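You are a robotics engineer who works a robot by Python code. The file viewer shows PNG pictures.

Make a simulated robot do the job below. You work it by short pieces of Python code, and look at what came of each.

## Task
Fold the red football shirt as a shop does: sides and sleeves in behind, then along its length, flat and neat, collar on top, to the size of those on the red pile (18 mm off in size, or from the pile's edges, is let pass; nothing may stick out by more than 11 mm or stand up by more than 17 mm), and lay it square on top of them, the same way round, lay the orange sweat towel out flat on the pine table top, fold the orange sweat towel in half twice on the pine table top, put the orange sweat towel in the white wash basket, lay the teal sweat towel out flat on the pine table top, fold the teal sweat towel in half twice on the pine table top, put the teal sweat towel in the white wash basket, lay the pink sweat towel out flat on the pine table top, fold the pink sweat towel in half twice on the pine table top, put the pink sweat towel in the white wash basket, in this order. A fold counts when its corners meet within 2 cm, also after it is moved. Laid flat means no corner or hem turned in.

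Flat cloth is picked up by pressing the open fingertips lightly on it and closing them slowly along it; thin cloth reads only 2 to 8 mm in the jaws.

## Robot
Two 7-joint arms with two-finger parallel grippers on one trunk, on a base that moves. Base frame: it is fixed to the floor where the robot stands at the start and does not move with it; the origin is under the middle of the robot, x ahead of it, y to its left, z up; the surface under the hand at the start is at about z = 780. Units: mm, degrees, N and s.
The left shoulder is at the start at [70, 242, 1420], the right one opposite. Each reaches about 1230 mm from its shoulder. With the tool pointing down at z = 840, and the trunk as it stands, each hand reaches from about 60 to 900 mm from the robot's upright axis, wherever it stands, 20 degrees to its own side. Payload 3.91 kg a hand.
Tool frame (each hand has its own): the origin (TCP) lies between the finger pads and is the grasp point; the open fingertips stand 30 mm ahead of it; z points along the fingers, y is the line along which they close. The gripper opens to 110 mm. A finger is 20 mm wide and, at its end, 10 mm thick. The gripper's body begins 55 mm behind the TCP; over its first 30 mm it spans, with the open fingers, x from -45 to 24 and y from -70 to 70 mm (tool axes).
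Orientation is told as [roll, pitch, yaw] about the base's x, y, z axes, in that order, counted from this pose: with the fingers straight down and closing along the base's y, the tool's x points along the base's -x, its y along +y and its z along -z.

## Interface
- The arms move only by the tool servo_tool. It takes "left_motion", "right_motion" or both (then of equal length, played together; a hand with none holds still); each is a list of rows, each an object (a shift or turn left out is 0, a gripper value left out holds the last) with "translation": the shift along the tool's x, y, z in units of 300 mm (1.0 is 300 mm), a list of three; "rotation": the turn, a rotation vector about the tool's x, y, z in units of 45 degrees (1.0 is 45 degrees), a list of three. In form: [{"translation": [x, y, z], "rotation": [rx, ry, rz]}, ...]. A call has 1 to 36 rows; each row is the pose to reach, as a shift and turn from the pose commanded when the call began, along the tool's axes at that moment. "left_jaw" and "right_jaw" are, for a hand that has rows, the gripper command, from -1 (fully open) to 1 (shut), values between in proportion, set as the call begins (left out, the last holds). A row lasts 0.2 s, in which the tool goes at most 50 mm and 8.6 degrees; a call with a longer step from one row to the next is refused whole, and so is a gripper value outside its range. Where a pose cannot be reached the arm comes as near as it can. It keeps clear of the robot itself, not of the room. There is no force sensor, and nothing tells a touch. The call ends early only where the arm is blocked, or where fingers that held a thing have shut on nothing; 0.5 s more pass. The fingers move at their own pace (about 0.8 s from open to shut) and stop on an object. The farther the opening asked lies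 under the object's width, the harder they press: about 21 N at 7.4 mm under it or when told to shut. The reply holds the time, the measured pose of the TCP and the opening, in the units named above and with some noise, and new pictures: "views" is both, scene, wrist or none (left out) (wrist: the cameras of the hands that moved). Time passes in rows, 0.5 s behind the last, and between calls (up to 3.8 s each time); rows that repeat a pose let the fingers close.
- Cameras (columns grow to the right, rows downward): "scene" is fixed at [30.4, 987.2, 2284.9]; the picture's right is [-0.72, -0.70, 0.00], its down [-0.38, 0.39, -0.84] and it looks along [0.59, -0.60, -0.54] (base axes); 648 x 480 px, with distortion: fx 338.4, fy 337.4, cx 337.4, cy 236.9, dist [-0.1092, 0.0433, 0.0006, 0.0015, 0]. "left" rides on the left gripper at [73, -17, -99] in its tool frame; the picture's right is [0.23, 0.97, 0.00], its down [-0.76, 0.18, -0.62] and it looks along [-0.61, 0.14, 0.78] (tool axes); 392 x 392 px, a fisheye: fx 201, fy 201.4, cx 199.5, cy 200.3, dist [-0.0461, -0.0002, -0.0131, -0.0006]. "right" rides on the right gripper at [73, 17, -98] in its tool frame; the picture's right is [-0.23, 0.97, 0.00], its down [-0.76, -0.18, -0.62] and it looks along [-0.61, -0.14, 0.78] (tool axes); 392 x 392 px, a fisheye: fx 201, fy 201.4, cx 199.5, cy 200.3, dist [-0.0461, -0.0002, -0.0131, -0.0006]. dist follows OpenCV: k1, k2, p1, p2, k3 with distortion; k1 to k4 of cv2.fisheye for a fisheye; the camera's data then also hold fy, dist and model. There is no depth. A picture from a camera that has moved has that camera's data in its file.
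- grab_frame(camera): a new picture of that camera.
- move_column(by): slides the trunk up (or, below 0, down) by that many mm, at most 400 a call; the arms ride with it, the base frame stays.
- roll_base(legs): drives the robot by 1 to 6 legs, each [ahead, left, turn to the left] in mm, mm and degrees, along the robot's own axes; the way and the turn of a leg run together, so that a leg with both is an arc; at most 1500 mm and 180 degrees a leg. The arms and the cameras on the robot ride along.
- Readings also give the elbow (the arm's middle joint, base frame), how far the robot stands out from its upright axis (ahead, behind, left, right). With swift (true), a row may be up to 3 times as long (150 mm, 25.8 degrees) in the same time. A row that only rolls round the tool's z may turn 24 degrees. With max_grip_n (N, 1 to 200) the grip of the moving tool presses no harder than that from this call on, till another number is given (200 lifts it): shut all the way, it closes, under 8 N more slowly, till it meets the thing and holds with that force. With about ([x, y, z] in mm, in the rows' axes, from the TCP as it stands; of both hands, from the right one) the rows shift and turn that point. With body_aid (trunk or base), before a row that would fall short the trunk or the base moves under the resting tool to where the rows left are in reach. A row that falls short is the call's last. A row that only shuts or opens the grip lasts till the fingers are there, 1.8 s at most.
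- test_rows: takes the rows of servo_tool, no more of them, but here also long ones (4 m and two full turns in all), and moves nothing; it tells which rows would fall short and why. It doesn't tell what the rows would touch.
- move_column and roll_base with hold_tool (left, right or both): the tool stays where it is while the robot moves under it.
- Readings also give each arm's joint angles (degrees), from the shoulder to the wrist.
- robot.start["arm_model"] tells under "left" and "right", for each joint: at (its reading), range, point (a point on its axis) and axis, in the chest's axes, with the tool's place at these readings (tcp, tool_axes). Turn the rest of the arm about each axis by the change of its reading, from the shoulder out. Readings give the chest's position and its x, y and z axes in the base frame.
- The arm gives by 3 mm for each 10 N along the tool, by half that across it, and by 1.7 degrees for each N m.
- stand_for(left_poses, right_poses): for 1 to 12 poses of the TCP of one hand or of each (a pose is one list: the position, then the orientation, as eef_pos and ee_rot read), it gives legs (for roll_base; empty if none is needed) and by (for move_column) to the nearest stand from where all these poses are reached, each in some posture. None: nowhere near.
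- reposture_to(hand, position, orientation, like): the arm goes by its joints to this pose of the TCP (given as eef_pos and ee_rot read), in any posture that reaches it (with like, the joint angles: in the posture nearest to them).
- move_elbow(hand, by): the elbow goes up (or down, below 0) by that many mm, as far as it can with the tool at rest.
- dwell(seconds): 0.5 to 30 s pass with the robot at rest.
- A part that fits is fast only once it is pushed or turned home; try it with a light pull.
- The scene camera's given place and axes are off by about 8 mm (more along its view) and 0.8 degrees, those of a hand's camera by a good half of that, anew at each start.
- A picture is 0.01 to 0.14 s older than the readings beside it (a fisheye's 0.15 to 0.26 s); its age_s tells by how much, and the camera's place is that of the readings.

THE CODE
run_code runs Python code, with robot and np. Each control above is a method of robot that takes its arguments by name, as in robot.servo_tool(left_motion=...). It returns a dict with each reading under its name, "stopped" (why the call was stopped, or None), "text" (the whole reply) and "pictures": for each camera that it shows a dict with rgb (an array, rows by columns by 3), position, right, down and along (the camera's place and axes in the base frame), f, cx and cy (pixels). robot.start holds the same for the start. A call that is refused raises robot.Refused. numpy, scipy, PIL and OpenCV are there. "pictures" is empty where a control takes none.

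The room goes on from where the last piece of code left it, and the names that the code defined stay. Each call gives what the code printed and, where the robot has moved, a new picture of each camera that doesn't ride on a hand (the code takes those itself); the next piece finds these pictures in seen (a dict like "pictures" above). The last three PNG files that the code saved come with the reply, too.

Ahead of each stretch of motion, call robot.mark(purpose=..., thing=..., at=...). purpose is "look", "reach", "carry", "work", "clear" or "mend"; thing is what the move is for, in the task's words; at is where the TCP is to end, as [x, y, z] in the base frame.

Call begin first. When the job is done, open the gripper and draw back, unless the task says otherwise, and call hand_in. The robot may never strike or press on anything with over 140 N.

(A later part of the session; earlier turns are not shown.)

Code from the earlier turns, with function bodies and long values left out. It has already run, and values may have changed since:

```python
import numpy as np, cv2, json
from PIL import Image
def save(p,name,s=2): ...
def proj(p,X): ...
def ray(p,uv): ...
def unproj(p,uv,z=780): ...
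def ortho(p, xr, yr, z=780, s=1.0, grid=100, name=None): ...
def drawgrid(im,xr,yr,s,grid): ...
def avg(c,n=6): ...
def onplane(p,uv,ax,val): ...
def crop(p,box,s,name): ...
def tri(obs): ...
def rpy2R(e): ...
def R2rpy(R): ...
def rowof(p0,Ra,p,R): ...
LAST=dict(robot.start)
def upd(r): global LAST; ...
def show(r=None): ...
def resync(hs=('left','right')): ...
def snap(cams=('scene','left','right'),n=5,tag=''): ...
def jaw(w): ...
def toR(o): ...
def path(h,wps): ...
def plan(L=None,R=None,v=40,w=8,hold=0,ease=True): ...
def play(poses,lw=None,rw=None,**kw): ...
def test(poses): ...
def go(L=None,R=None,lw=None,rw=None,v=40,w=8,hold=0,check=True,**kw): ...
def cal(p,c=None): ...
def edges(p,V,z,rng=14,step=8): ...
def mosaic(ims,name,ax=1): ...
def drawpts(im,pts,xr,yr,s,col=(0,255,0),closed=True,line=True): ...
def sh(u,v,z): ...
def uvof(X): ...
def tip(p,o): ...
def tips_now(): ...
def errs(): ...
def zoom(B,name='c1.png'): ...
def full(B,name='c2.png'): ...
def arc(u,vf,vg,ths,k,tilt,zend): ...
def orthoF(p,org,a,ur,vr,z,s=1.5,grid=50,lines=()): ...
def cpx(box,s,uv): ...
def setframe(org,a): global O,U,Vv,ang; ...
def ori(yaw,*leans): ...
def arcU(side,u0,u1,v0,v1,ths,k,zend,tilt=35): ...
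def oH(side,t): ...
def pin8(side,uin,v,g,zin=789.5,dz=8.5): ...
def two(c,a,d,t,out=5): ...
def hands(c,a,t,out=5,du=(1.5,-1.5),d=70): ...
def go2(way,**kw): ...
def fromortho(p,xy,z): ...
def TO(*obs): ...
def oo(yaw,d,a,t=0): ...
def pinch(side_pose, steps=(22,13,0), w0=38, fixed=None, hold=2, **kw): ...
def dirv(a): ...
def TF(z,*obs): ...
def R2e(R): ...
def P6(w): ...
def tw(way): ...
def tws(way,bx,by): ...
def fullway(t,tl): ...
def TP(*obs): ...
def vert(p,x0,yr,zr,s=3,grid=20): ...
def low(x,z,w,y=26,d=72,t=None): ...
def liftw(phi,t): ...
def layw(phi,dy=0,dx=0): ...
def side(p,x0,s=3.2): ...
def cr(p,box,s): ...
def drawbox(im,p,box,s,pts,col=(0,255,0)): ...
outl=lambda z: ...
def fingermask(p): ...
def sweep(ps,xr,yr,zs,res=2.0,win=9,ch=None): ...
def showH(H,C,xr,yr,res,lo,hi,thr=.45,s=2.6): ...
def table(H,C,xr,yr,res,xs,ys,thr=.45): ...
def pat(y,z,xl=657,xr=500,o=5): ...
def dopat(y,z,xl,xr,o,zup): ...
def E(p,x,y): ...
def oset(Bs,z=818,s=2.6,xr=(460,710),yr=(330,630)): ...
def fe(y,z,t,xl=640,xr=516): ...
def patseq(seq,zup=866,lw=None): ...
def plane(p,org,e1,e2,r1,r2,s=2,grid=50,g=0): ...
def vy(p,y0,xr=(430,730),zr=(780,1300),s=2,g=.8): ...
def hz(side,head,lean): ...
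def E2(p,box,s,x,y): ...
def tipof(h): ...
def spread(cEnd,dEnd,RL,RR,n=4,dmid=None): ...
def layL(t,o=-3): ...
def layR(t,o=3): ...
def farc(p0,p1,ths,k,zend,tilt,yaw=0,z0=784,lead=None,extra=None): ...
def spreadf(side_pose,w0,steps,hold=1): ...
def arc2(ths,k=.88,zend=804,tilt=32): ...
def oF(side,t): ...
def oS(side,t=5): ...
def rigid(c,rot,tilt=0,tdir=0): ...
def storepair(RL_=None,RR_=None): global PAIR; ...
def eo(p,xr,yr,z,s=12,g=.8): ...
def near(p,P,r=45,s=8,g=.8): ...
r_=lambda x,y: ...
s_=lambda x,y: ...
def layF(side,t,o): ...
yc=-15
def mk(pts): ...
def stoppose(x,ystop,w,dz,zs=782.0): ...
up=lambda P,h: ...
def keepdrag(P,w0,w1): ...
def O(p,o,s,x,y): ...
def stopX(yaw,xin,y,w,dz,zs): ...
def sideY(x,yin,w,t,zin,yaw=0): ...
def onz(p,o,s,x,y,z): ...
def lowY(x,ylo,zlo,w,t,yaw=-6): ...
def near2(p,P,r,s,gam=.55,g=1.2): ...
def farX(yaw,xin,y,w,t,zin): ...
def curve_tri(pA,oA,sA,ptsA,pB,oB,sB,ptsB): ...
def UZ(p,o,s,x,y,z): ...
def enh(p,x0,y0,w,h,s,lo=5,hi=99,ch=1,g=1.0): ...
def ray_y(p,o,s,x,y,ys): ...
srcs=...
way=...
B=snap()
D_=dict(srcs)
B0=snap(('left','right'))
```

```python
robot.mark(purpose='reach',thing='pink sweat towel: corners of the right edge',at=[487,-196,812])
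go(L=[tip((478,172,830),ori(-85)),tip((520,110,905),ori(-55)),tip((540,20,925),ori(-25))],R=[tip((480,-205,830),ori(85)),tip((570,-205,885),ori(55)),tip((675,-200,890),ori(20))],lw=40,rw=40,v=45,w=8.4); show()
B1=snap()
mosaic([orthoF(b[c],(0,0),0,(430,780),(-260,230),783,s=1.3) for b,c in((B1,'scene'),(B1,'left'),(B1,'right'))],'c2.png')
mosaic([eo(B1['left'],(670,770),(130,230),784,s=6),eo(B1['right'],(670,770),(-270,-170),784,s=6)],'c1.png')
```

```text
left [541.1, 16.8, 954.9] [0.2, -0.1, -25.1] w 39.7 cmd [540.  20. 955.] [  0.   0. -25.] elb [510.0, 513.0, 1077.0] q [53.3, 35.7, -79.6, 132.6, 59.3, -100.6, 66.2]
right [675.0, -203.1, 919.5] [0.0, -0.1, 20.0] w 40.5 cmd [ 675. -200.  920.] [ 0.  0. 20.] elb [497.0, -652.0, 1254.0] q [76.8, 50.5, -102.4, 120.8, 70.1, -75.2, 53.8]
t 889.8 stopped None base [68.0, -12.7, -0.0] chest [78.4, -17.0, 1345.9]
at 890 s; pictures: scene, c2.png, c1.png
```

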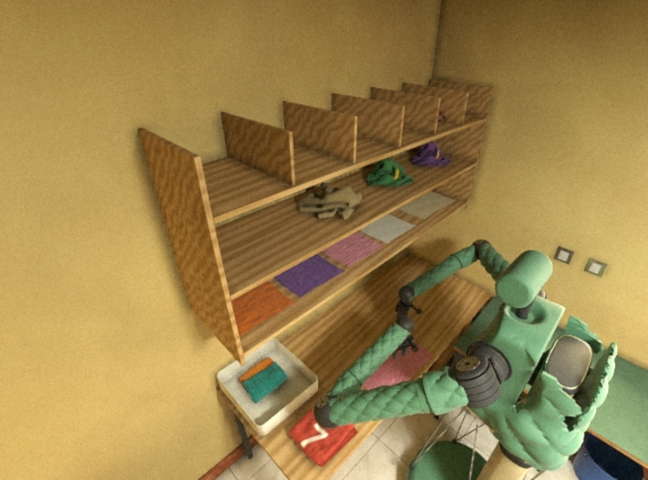

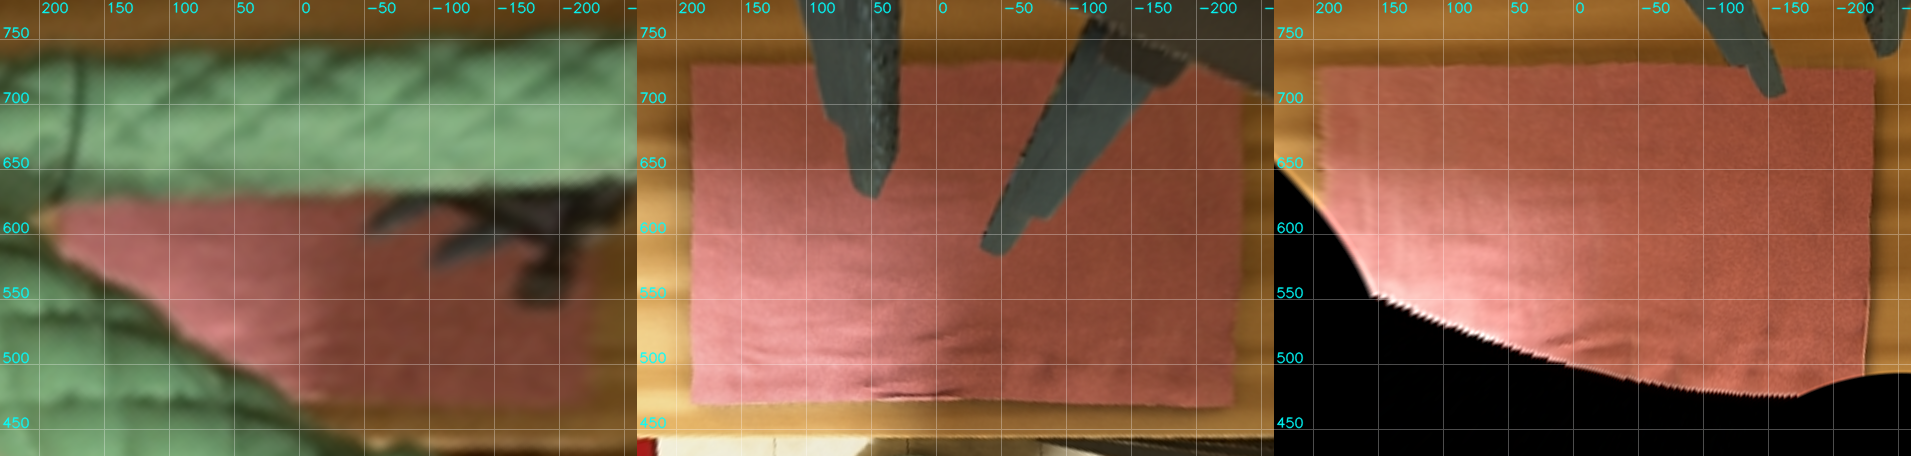

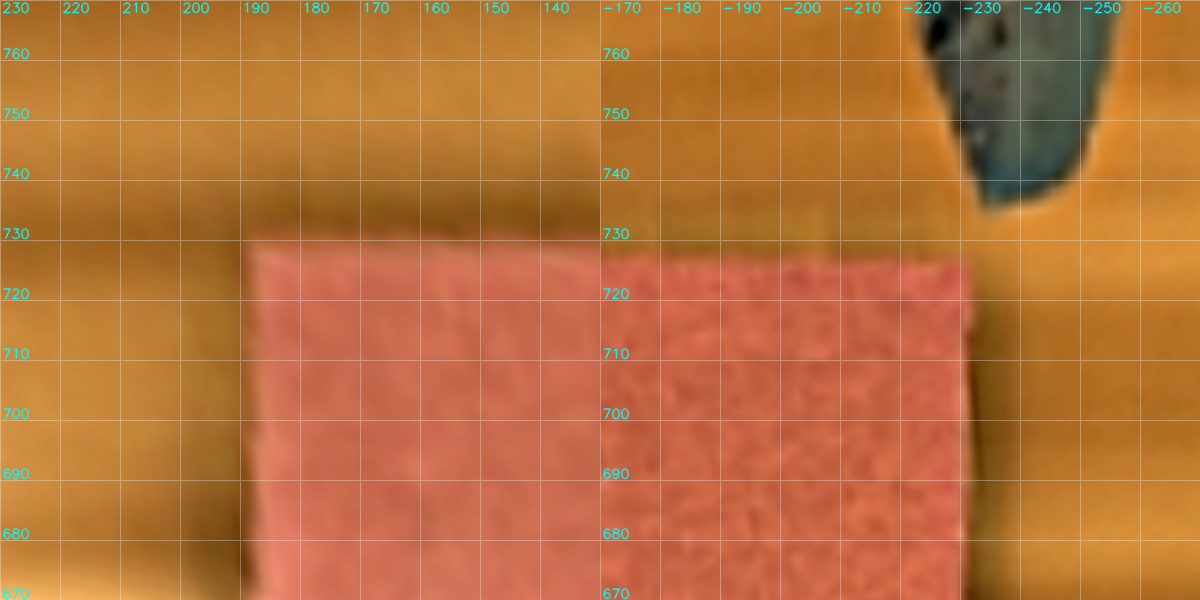

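```python
go(L=[tip((503,-125,890),ori(-8)),tip((486,-196,830),ori(0))],R=[tip((698,-204,865),ori(8)),tip((707,-205,830),ori(0))],v=45,w=8.4); show()
B2=snap(('left','right'))
mosaic([eo(B2['left'],(440,560),(-255,-155),784,s=6),eo(B2['right'],(640,760),(-255,-155),784,s=6)],'c1.png')
```

```text
left [487.0, -198.1, 859.1] [0.1, -0.1, 0.1] w 39.7 cmd [ 486. -196.  860.] [0. 0. 0.] elb [549.0, 297.0, 1001.0] q [50.1, 11.3, -90.6, 115.7, 50.1, -98.8, 101.6]
right [706.4, -207.1, 859.6] [0.1, 0.3, 0.2] w 40.5 cmd [ 707. -205.  860.] [ 0.  0. -0.] elb [505.0, -636.0, 1222.0] q [72.5, 48.0, -102.2, 113.3, 68.2, -72.2, 69.9]
t 891.8 stopped None base [68.0, -12.7, -0.0] chest [78.4, -18.7, 1345.7]
at 892 s; pictures: scene, c1.png
```

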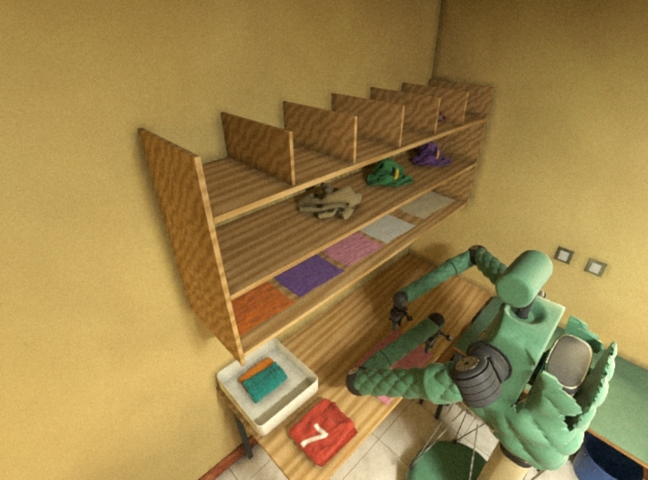

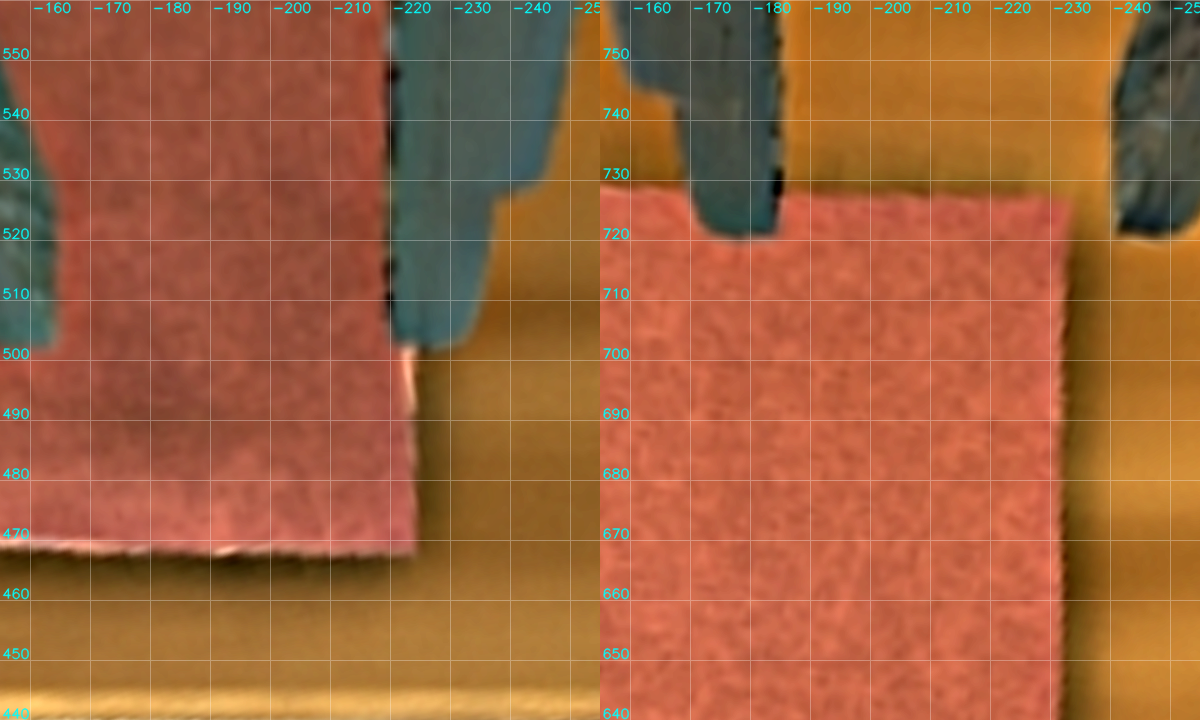

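```python
Rv=ori(0)
pL=np.array([487,-196,781.]); pR=np.array([707,-205,781.])
go(L=[tip(pL+[0,0,18],Rv),tip(pL,Rv)],R=[tip(pR+[0,0,18],Rv),tip(pR,Rv)],v=30)
pinch({'left':(pL,Rv),'right':(pR,Rv)},steps=(24,13,0),w0=40,fixed={'left':dirv(90),'right':dirv(90)},hold=1); show()
B1=snap(('left','right')); full(B1,'c3.png')
assert LAST['left_width']>2 and LAST['right_width']>2
robot.mark(purpose='work',thing='pink sweat towel: first fold',at=[487,153,825])
gL0=tipof('left'); gR0=tipof('right'); gL1=(487,138); gR1=(709,140)
ths=[15,35,60,90,120,145,162]
aL=farc(gL0,gL1,ths,.8,797,32,lead=90); aR=farc(gR0,gR1,ths,.8,797,32,lead=90)
go(L=aL,R=aR,v=32,w=8); show()
B=snap(); full(B)
mosaic([orthoF(B[c],(0,0),0,(430,780),(-80,240),784,s=2) for c in('left','right')],'c1.png')
```

```text
left [488.5, -182.1, 813.3] [-0.2, -0.3, -0.1] w 5.7 cmd [ 487. -178.  811.] [0. 0. 0.] elb [535.0, 318.0, 990.0] q [48.4, 13.6, -92.9, 113.9, 47.0, -94.6, 99.4]
right [707.1, -190.1, 813.4] [0.1, -0.4, 0.0] w 5.4 cmd [ 707. -187.  811.] [0. 0. 0.] elb [515.0, -615.0, 1195.0] q [69.3, 45.0, -103.0, 109.9, 64.7, -69.8, 71.2]
t 894.6 stopped None base [68.0, -12.7, -0.0] chest [77.0, -18.4, 1345.9]
left [487.6, 142.5, 861.1] [-27.6, -0.1, 0.1] w 4.1 cmd [487.  144.3 861.3] [-27.9   0.    0. ] elb [318.0, 691.0, 1132.0] q [38.8, 62.7, -80.1, 135.7, 56.2, -55.3, 71.1]
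right [708.6, 144.2, 862.3] [-27.5, -0.1, -0.1] w 4.3 cmd [709.  146.  862.6] [-27.9   0.    0. ] elb [657.0, -245.0, 1195.0] q [74.9, 2.4, -106.5, 87.1, 74.3, -100.0, 89.5]
t 898.7 stopped None base [67.9, -12.6, 0.1] chest [78.0, -9.9, 1345.8]
at 899 s; pictures: scene, c3.png, c2.png, c1.png
```

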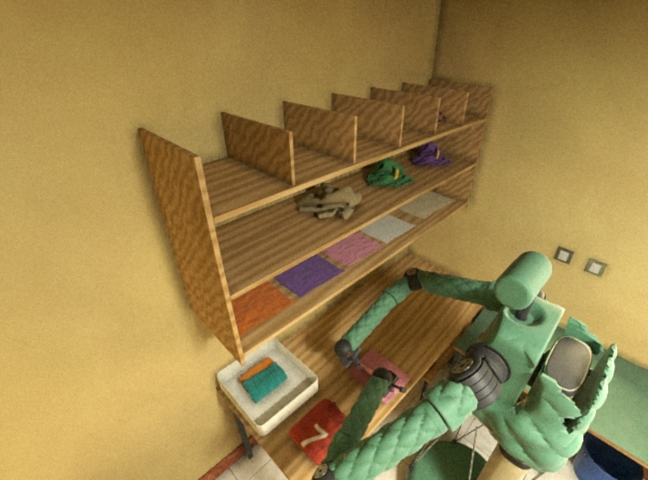

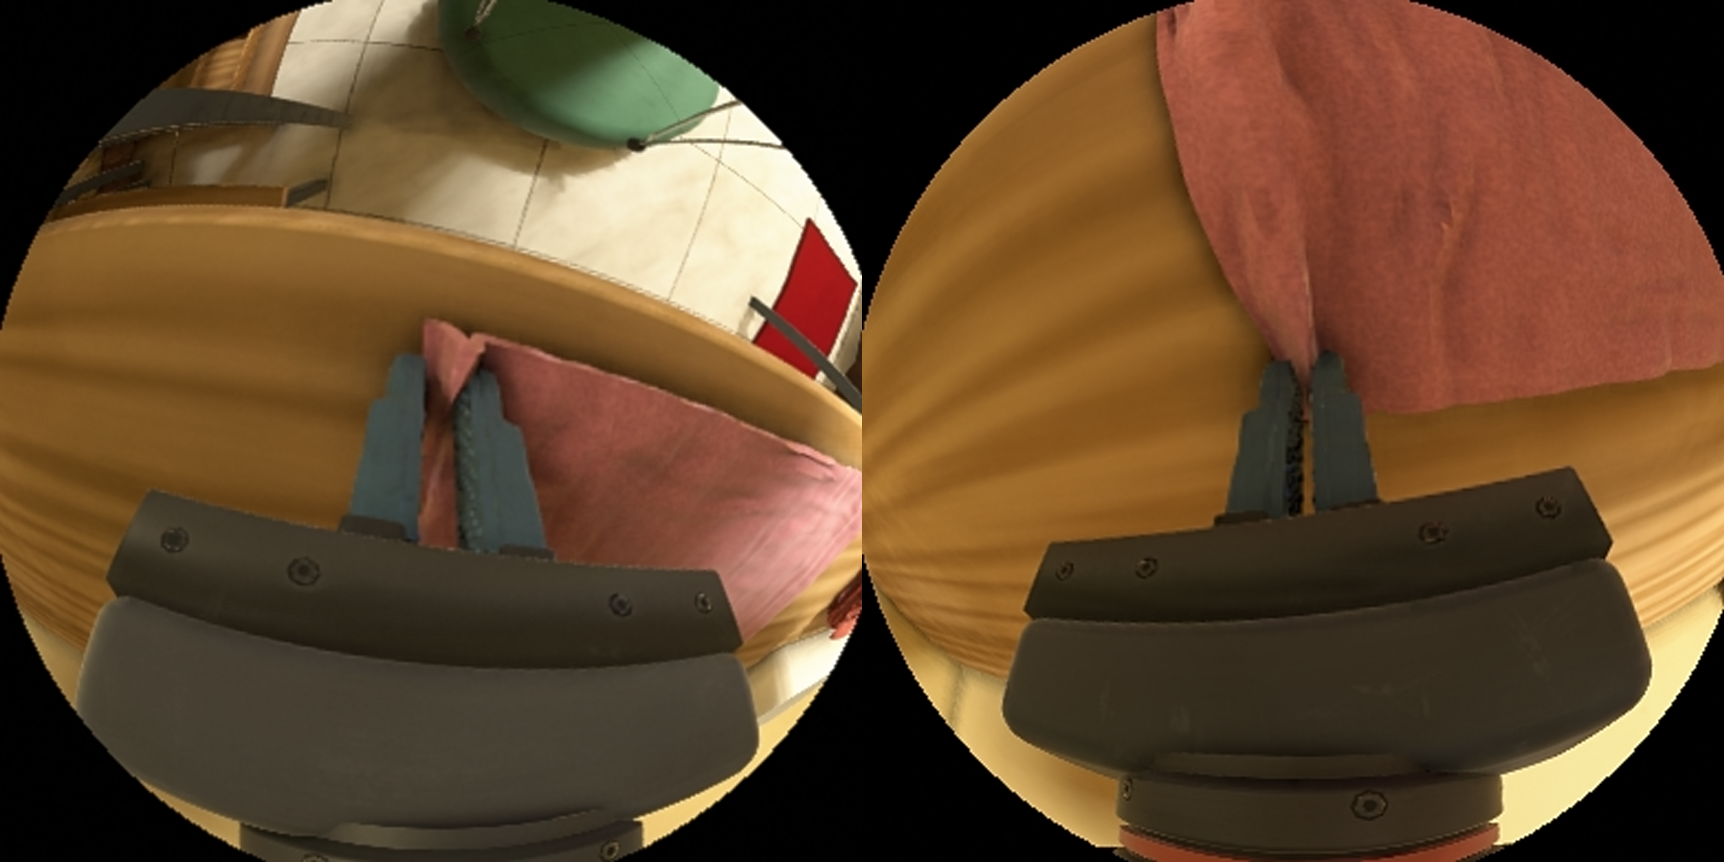

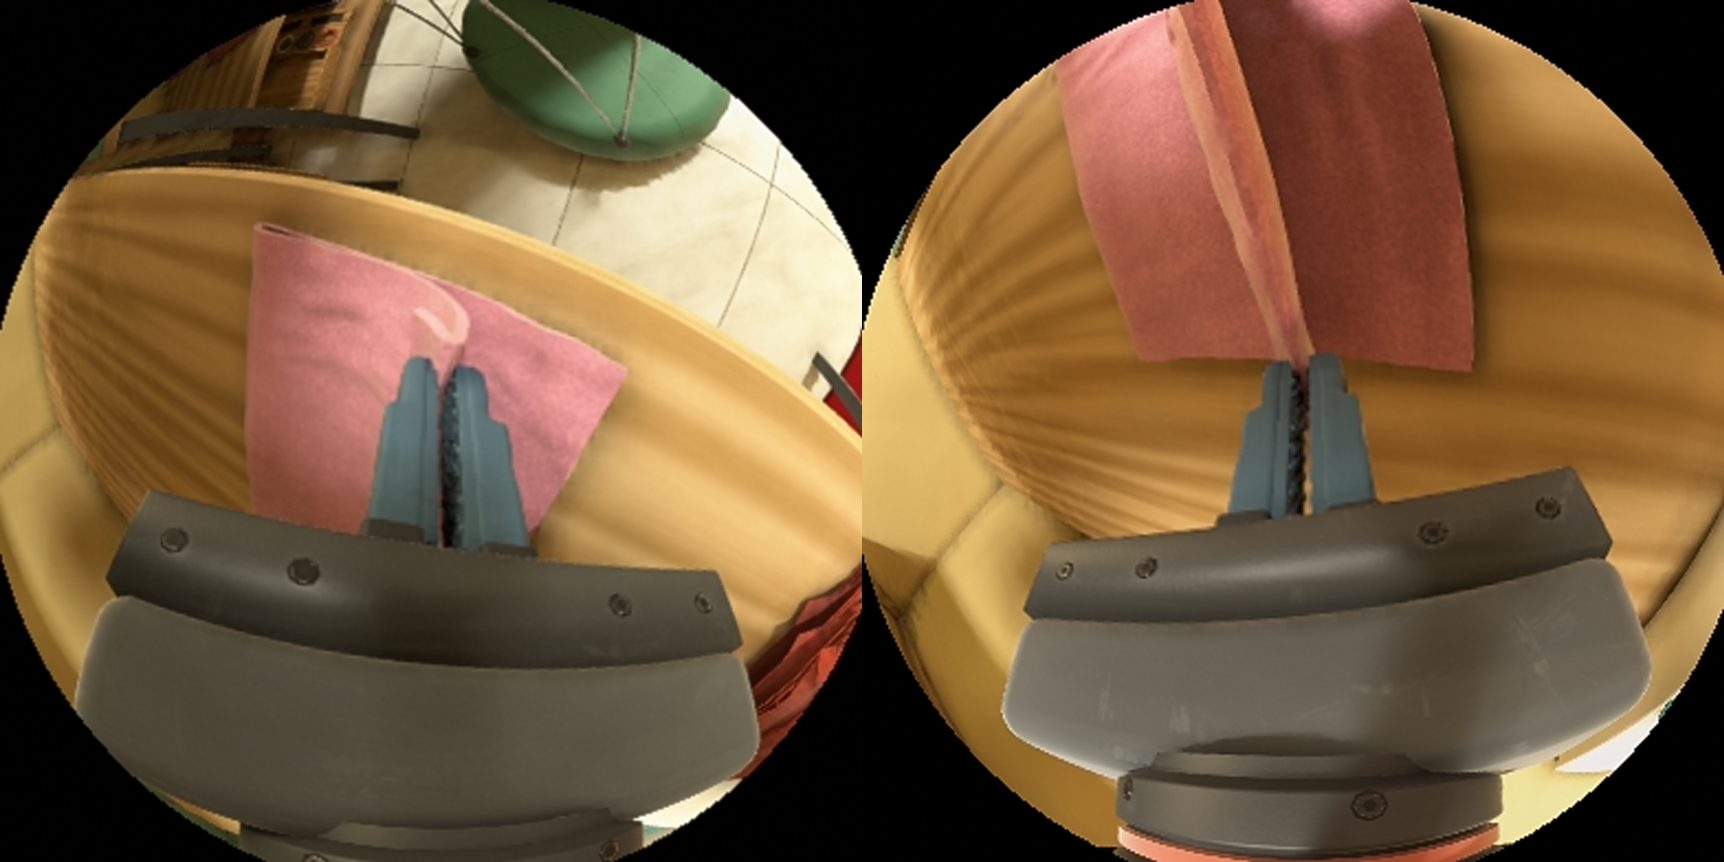

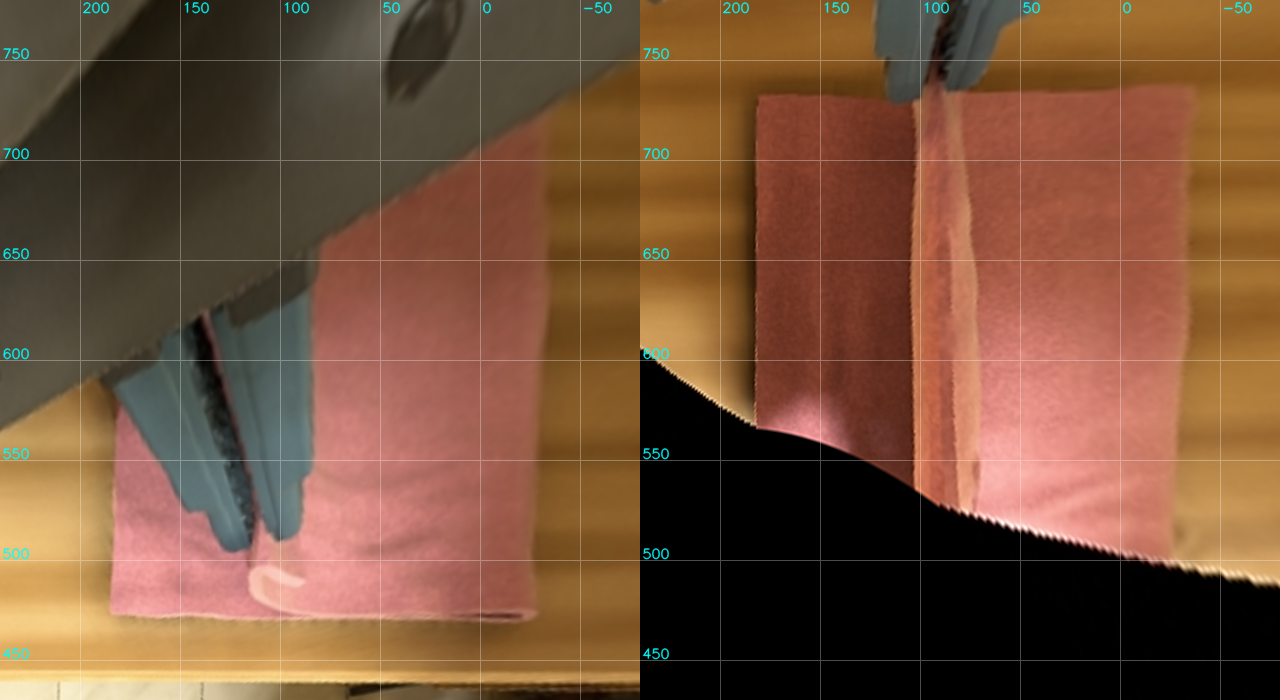

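```python
B=snap(n=8)
mosaic([eo(B['left'],(450,520),(-50,210),787,s=6),eo(B['left'],(450,520),(-50,210),783,s=6),eo(B['right'],(690,760),(-50,210),788,s=6),eo(B['right'],(690,760),(-50,210),783,s=6)],'c1.png',0)
Image.fromarray(plane(B['left'],[471,0,0],[0,1,0],[0,0,1],(-50,210),(770,870),s=6,grid=10,g=.8)).save('c2.png')
print([cal(B[h])['position'].round(0) for h in('left','right')])
```

```text
[array([414., 172., 956.]), array([632., 209., 950.])]
at 899 s; pictures: c1.png, c2.png
```

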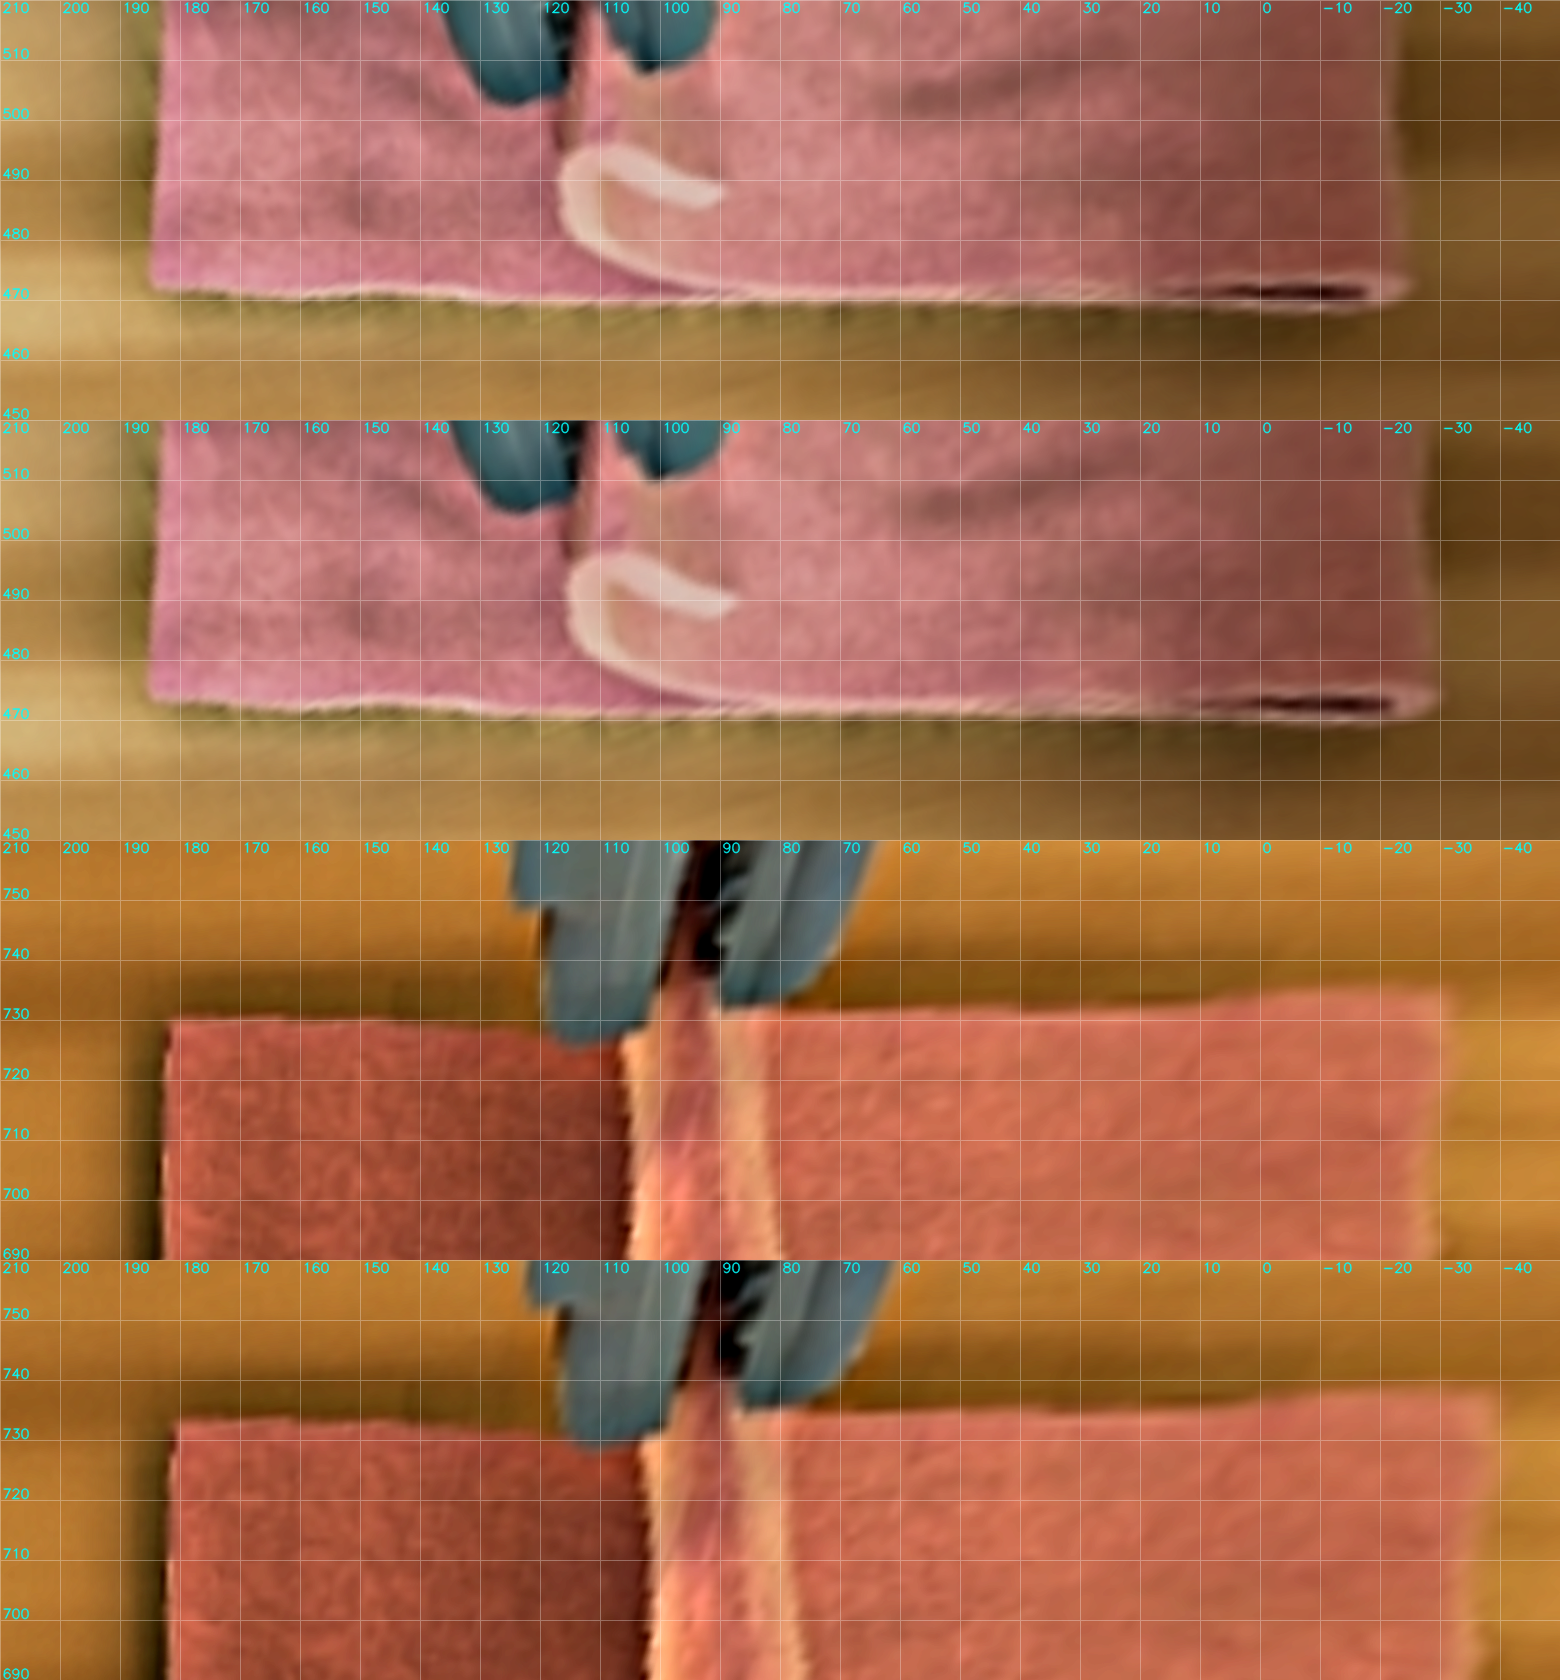

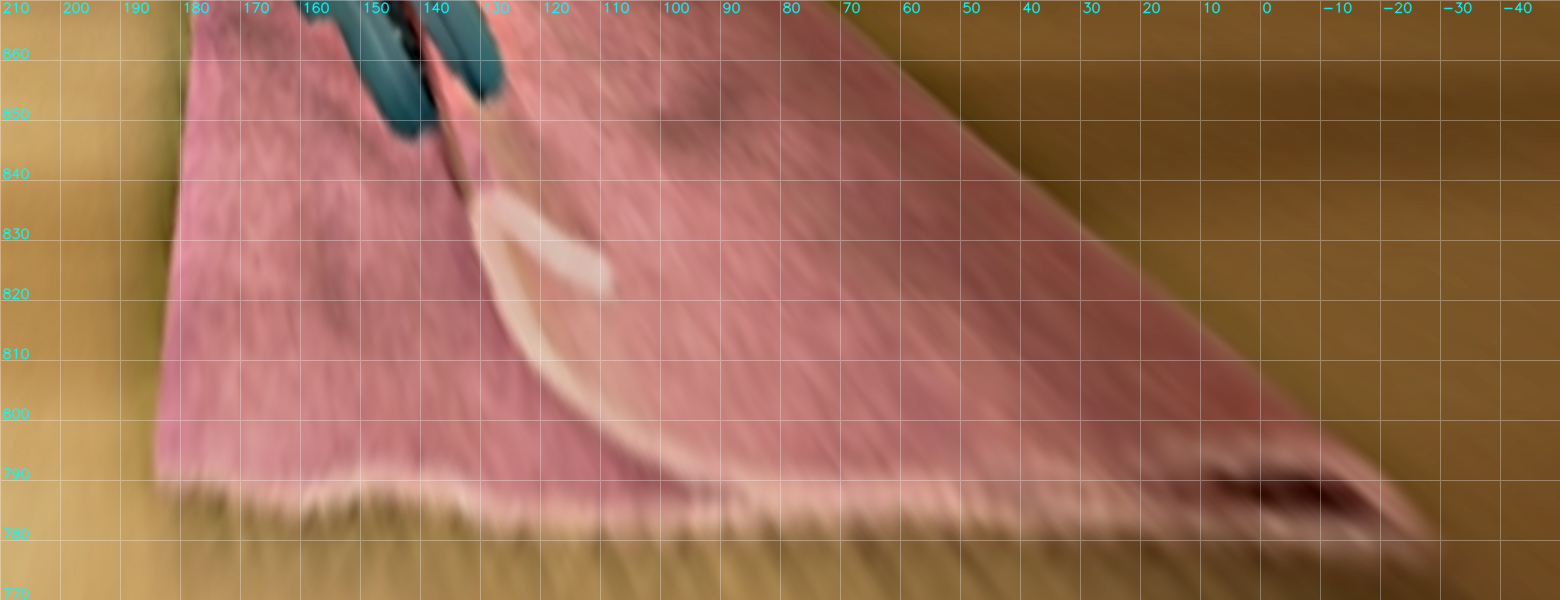

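```python
R32=ori(0,(90,32))
qL=np.array([488,152,802.]); qR=np.array([709,153,802.])
go(L=[tip(qL+[0,-6,18],R32),tip(qL,R32)],R=[tip(qR+[0,-6,18],R32),tip(qR,R32)],v=16)
B0=snap(('left','right'))
robot.mark(purpose='clear',thing='pink sweat towel',at=[488,160,860])
go(L=[tip(qL+[0,2,6],ori(0,(90,24)))],R=[tip(qR+[0,2,6],ori(0,(90,24)))],lw=40,rw=40,v=20,w=8,hold=1)
go(L=[tip(qL+[0,4,36],ori(0,(90,10)))],R=[tip(qR+[0,4,36],ori(0,(90,10)))],v=25,w=8); show()
B1=snap(('left','right'))
Image.fromarray(plane(B0['left'],[471,0,0],[0,1,0],[0,0,1],(-50,210),(770,870),s=6,grid=10,g=.8)).save('c2.png')
mosaic([eo(B1['left'],(450,530),(-50,220),788,s=6),eo(B1['right'],(680,760),(-50,220),788,s=6)],'c1.png',0)
full(B1,'c3.png')
```

```text
left [488.3, 158.3, 867.7] [-9.9, 0.0, 0.2] w 40.2 cmd [488.  161.2 867.5] [-10.   0.   0.] elb [355.0, 670.0, 1122.0] q [43.2, 58.6, -82.4, 137.4, 51.1, -75.9, 78.6]
right [709.1, 158.8, 867.2] [-10.0, 0.2, 0.3] w 40.2 cmd [709.  162.2 867.5] [-10.   0.   0.] elb [652.0, -293.0, 1183.0] q [73.2, 7.6, -101.9, 92.3, 71.6, -87.1, 88.3]
t 903.0 stopped None base [67.9, -12.6, 0.1] chest [78.4, -12.4, 1346.3]
at 903 s; pictures: scene, c2.png, c1.png, c3.png
```

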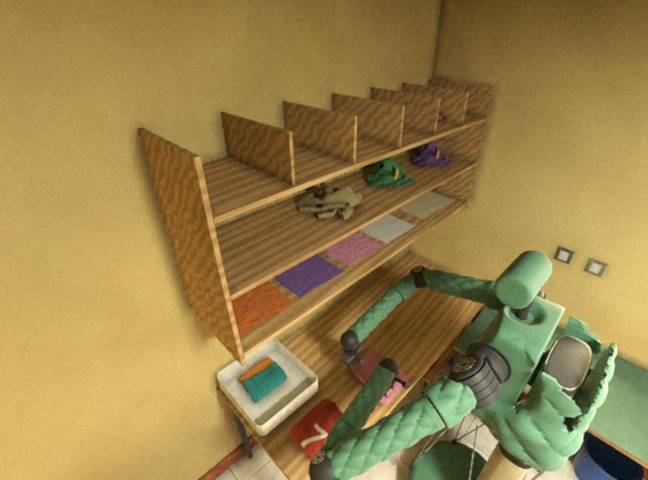

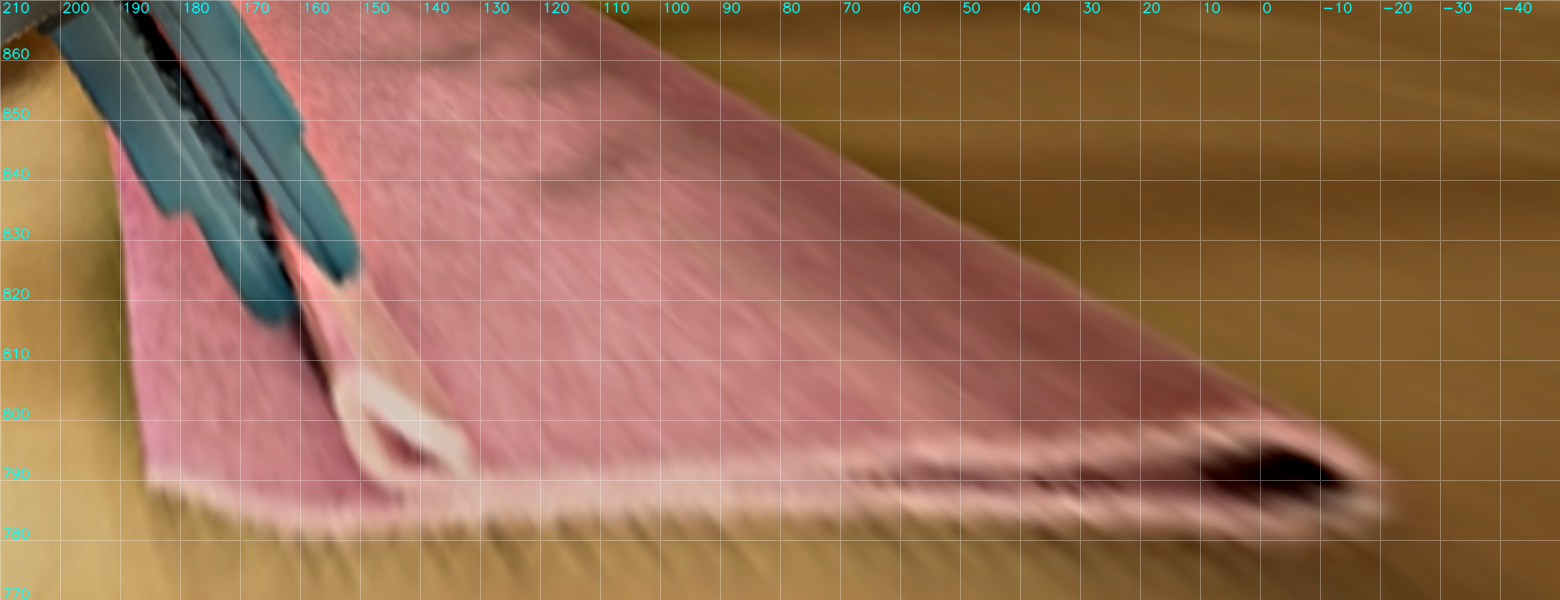

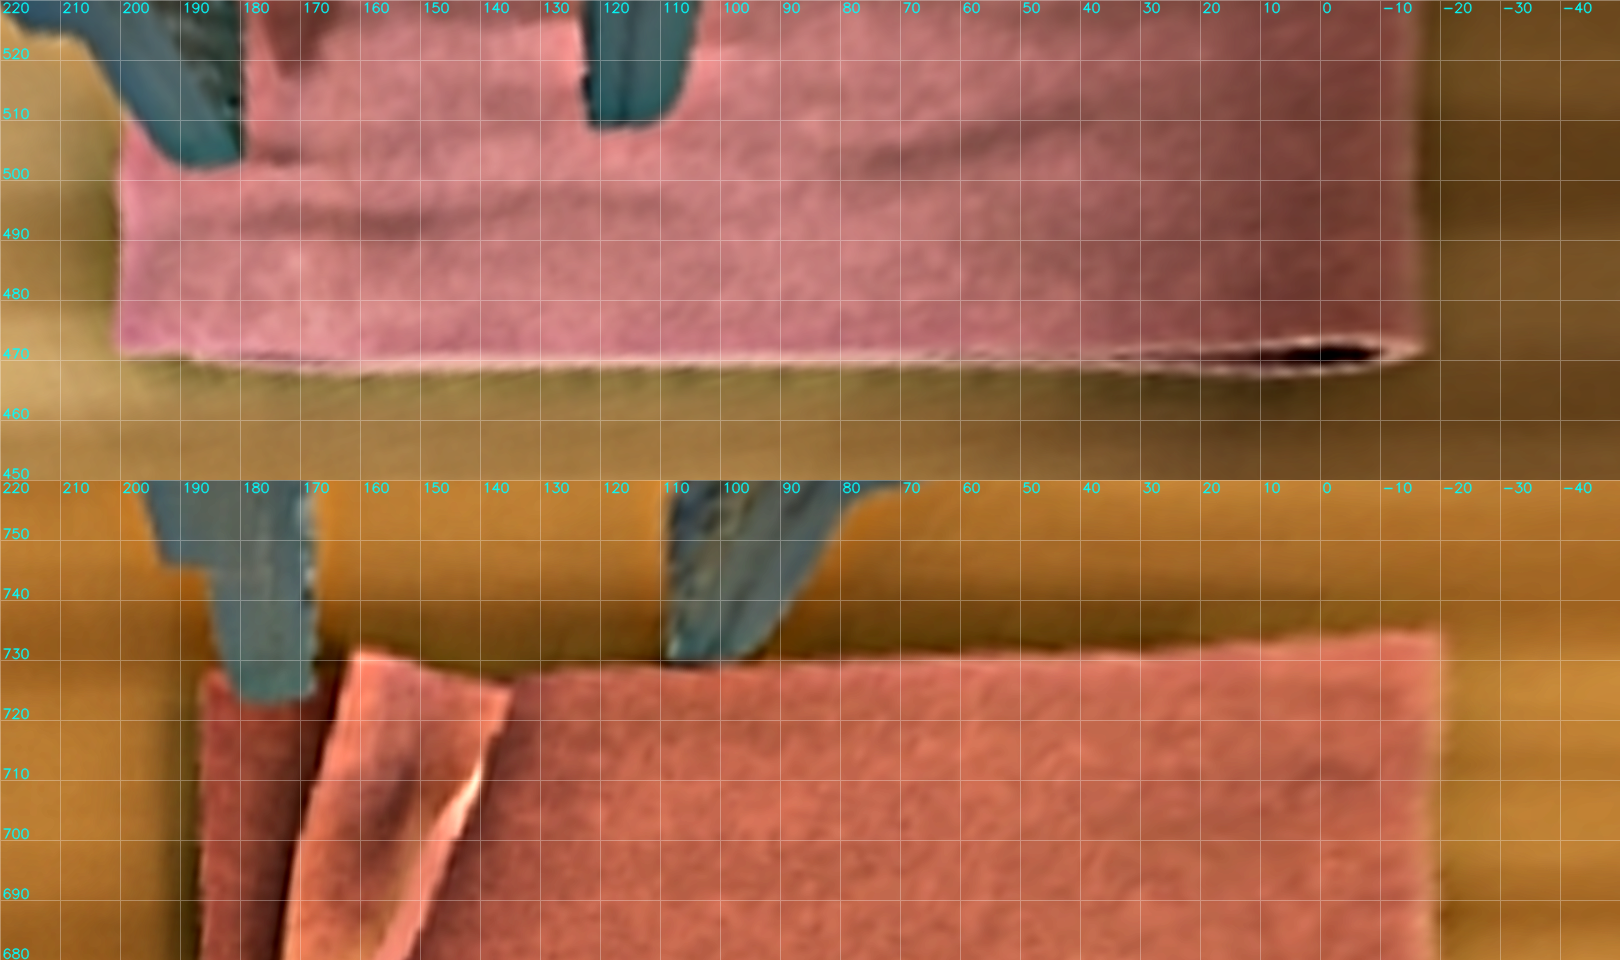

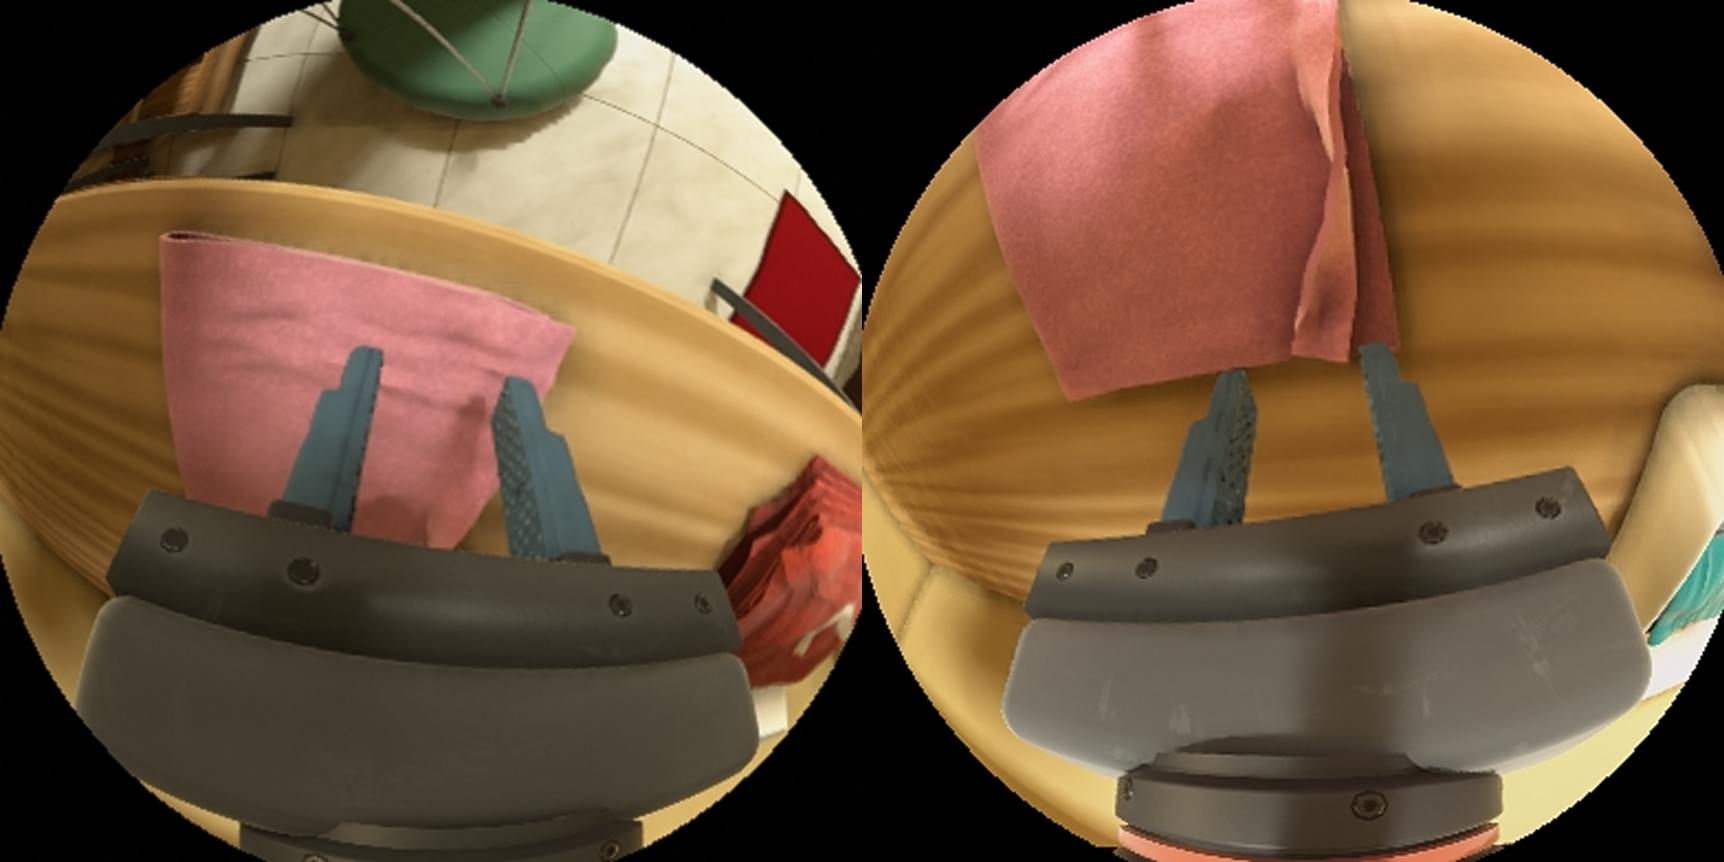

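```python
B=snap(('left','right'),n=10)
mosaic([eo(B['left'],(450,600),(130,230),788,s=6),eo(B['right'],(600,750),(130,230),788,s=6)],'c1.png')
mosaic([near(B['left'],(480,185,787),r=30,s=14,g=1.3)[0],near(B['right'],(680,170,790),r=70,s=6,g=1.0)[0]],'c2.png')
print([cal(B[h])['position'].round(0) for h in('left','right')])
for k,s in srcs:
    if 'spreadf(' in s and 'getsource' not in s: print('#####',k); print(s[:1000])
```

```text
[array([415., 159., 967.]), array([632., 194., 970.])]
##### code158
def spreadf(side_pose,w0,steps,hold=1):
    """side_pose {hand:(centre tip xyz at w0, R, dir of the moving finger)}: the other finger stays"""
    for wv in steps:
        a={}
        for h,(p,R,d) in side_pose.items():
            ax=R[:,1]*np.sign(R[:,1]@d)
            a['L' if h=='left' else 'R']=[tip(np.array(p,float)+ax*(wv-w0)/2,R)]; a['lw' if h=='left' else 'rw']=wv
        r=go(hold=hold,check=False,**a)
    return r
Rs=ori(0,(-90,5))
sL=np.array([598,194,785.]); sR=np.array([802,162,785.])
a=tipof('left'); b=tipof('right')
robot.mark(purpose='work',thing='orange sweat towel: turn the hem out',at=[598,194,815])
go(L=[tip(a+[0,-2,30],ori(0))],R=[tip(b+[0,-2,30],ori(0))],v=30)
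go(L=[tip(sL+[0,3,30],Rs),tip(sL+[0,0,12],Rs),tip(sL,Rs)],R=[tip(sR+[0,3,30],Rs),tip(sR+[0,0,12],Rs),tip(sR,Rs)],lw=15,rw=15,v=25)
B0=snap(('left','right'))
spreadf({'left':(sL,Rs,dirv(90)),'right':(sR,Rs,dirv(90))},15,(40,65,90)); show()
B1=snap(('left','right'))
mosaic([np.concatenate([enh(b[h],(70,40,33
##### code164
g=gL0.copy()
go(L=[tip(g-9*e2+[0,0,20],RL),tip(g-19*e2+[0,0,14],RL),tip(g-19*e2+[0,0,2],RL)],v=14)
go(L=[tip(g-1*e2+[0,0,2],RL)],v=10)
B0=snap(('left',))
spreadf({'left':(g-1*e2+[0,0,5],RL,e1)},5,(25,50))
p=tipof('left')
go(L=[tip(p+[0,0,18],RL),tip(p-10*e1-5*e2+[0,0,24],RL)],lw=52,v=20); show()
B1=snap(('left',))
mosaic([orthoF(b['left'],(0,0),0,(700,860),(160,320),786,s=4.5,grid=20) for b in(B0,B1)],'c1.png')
at 903 s; pictures: c1.png, c2.png
```

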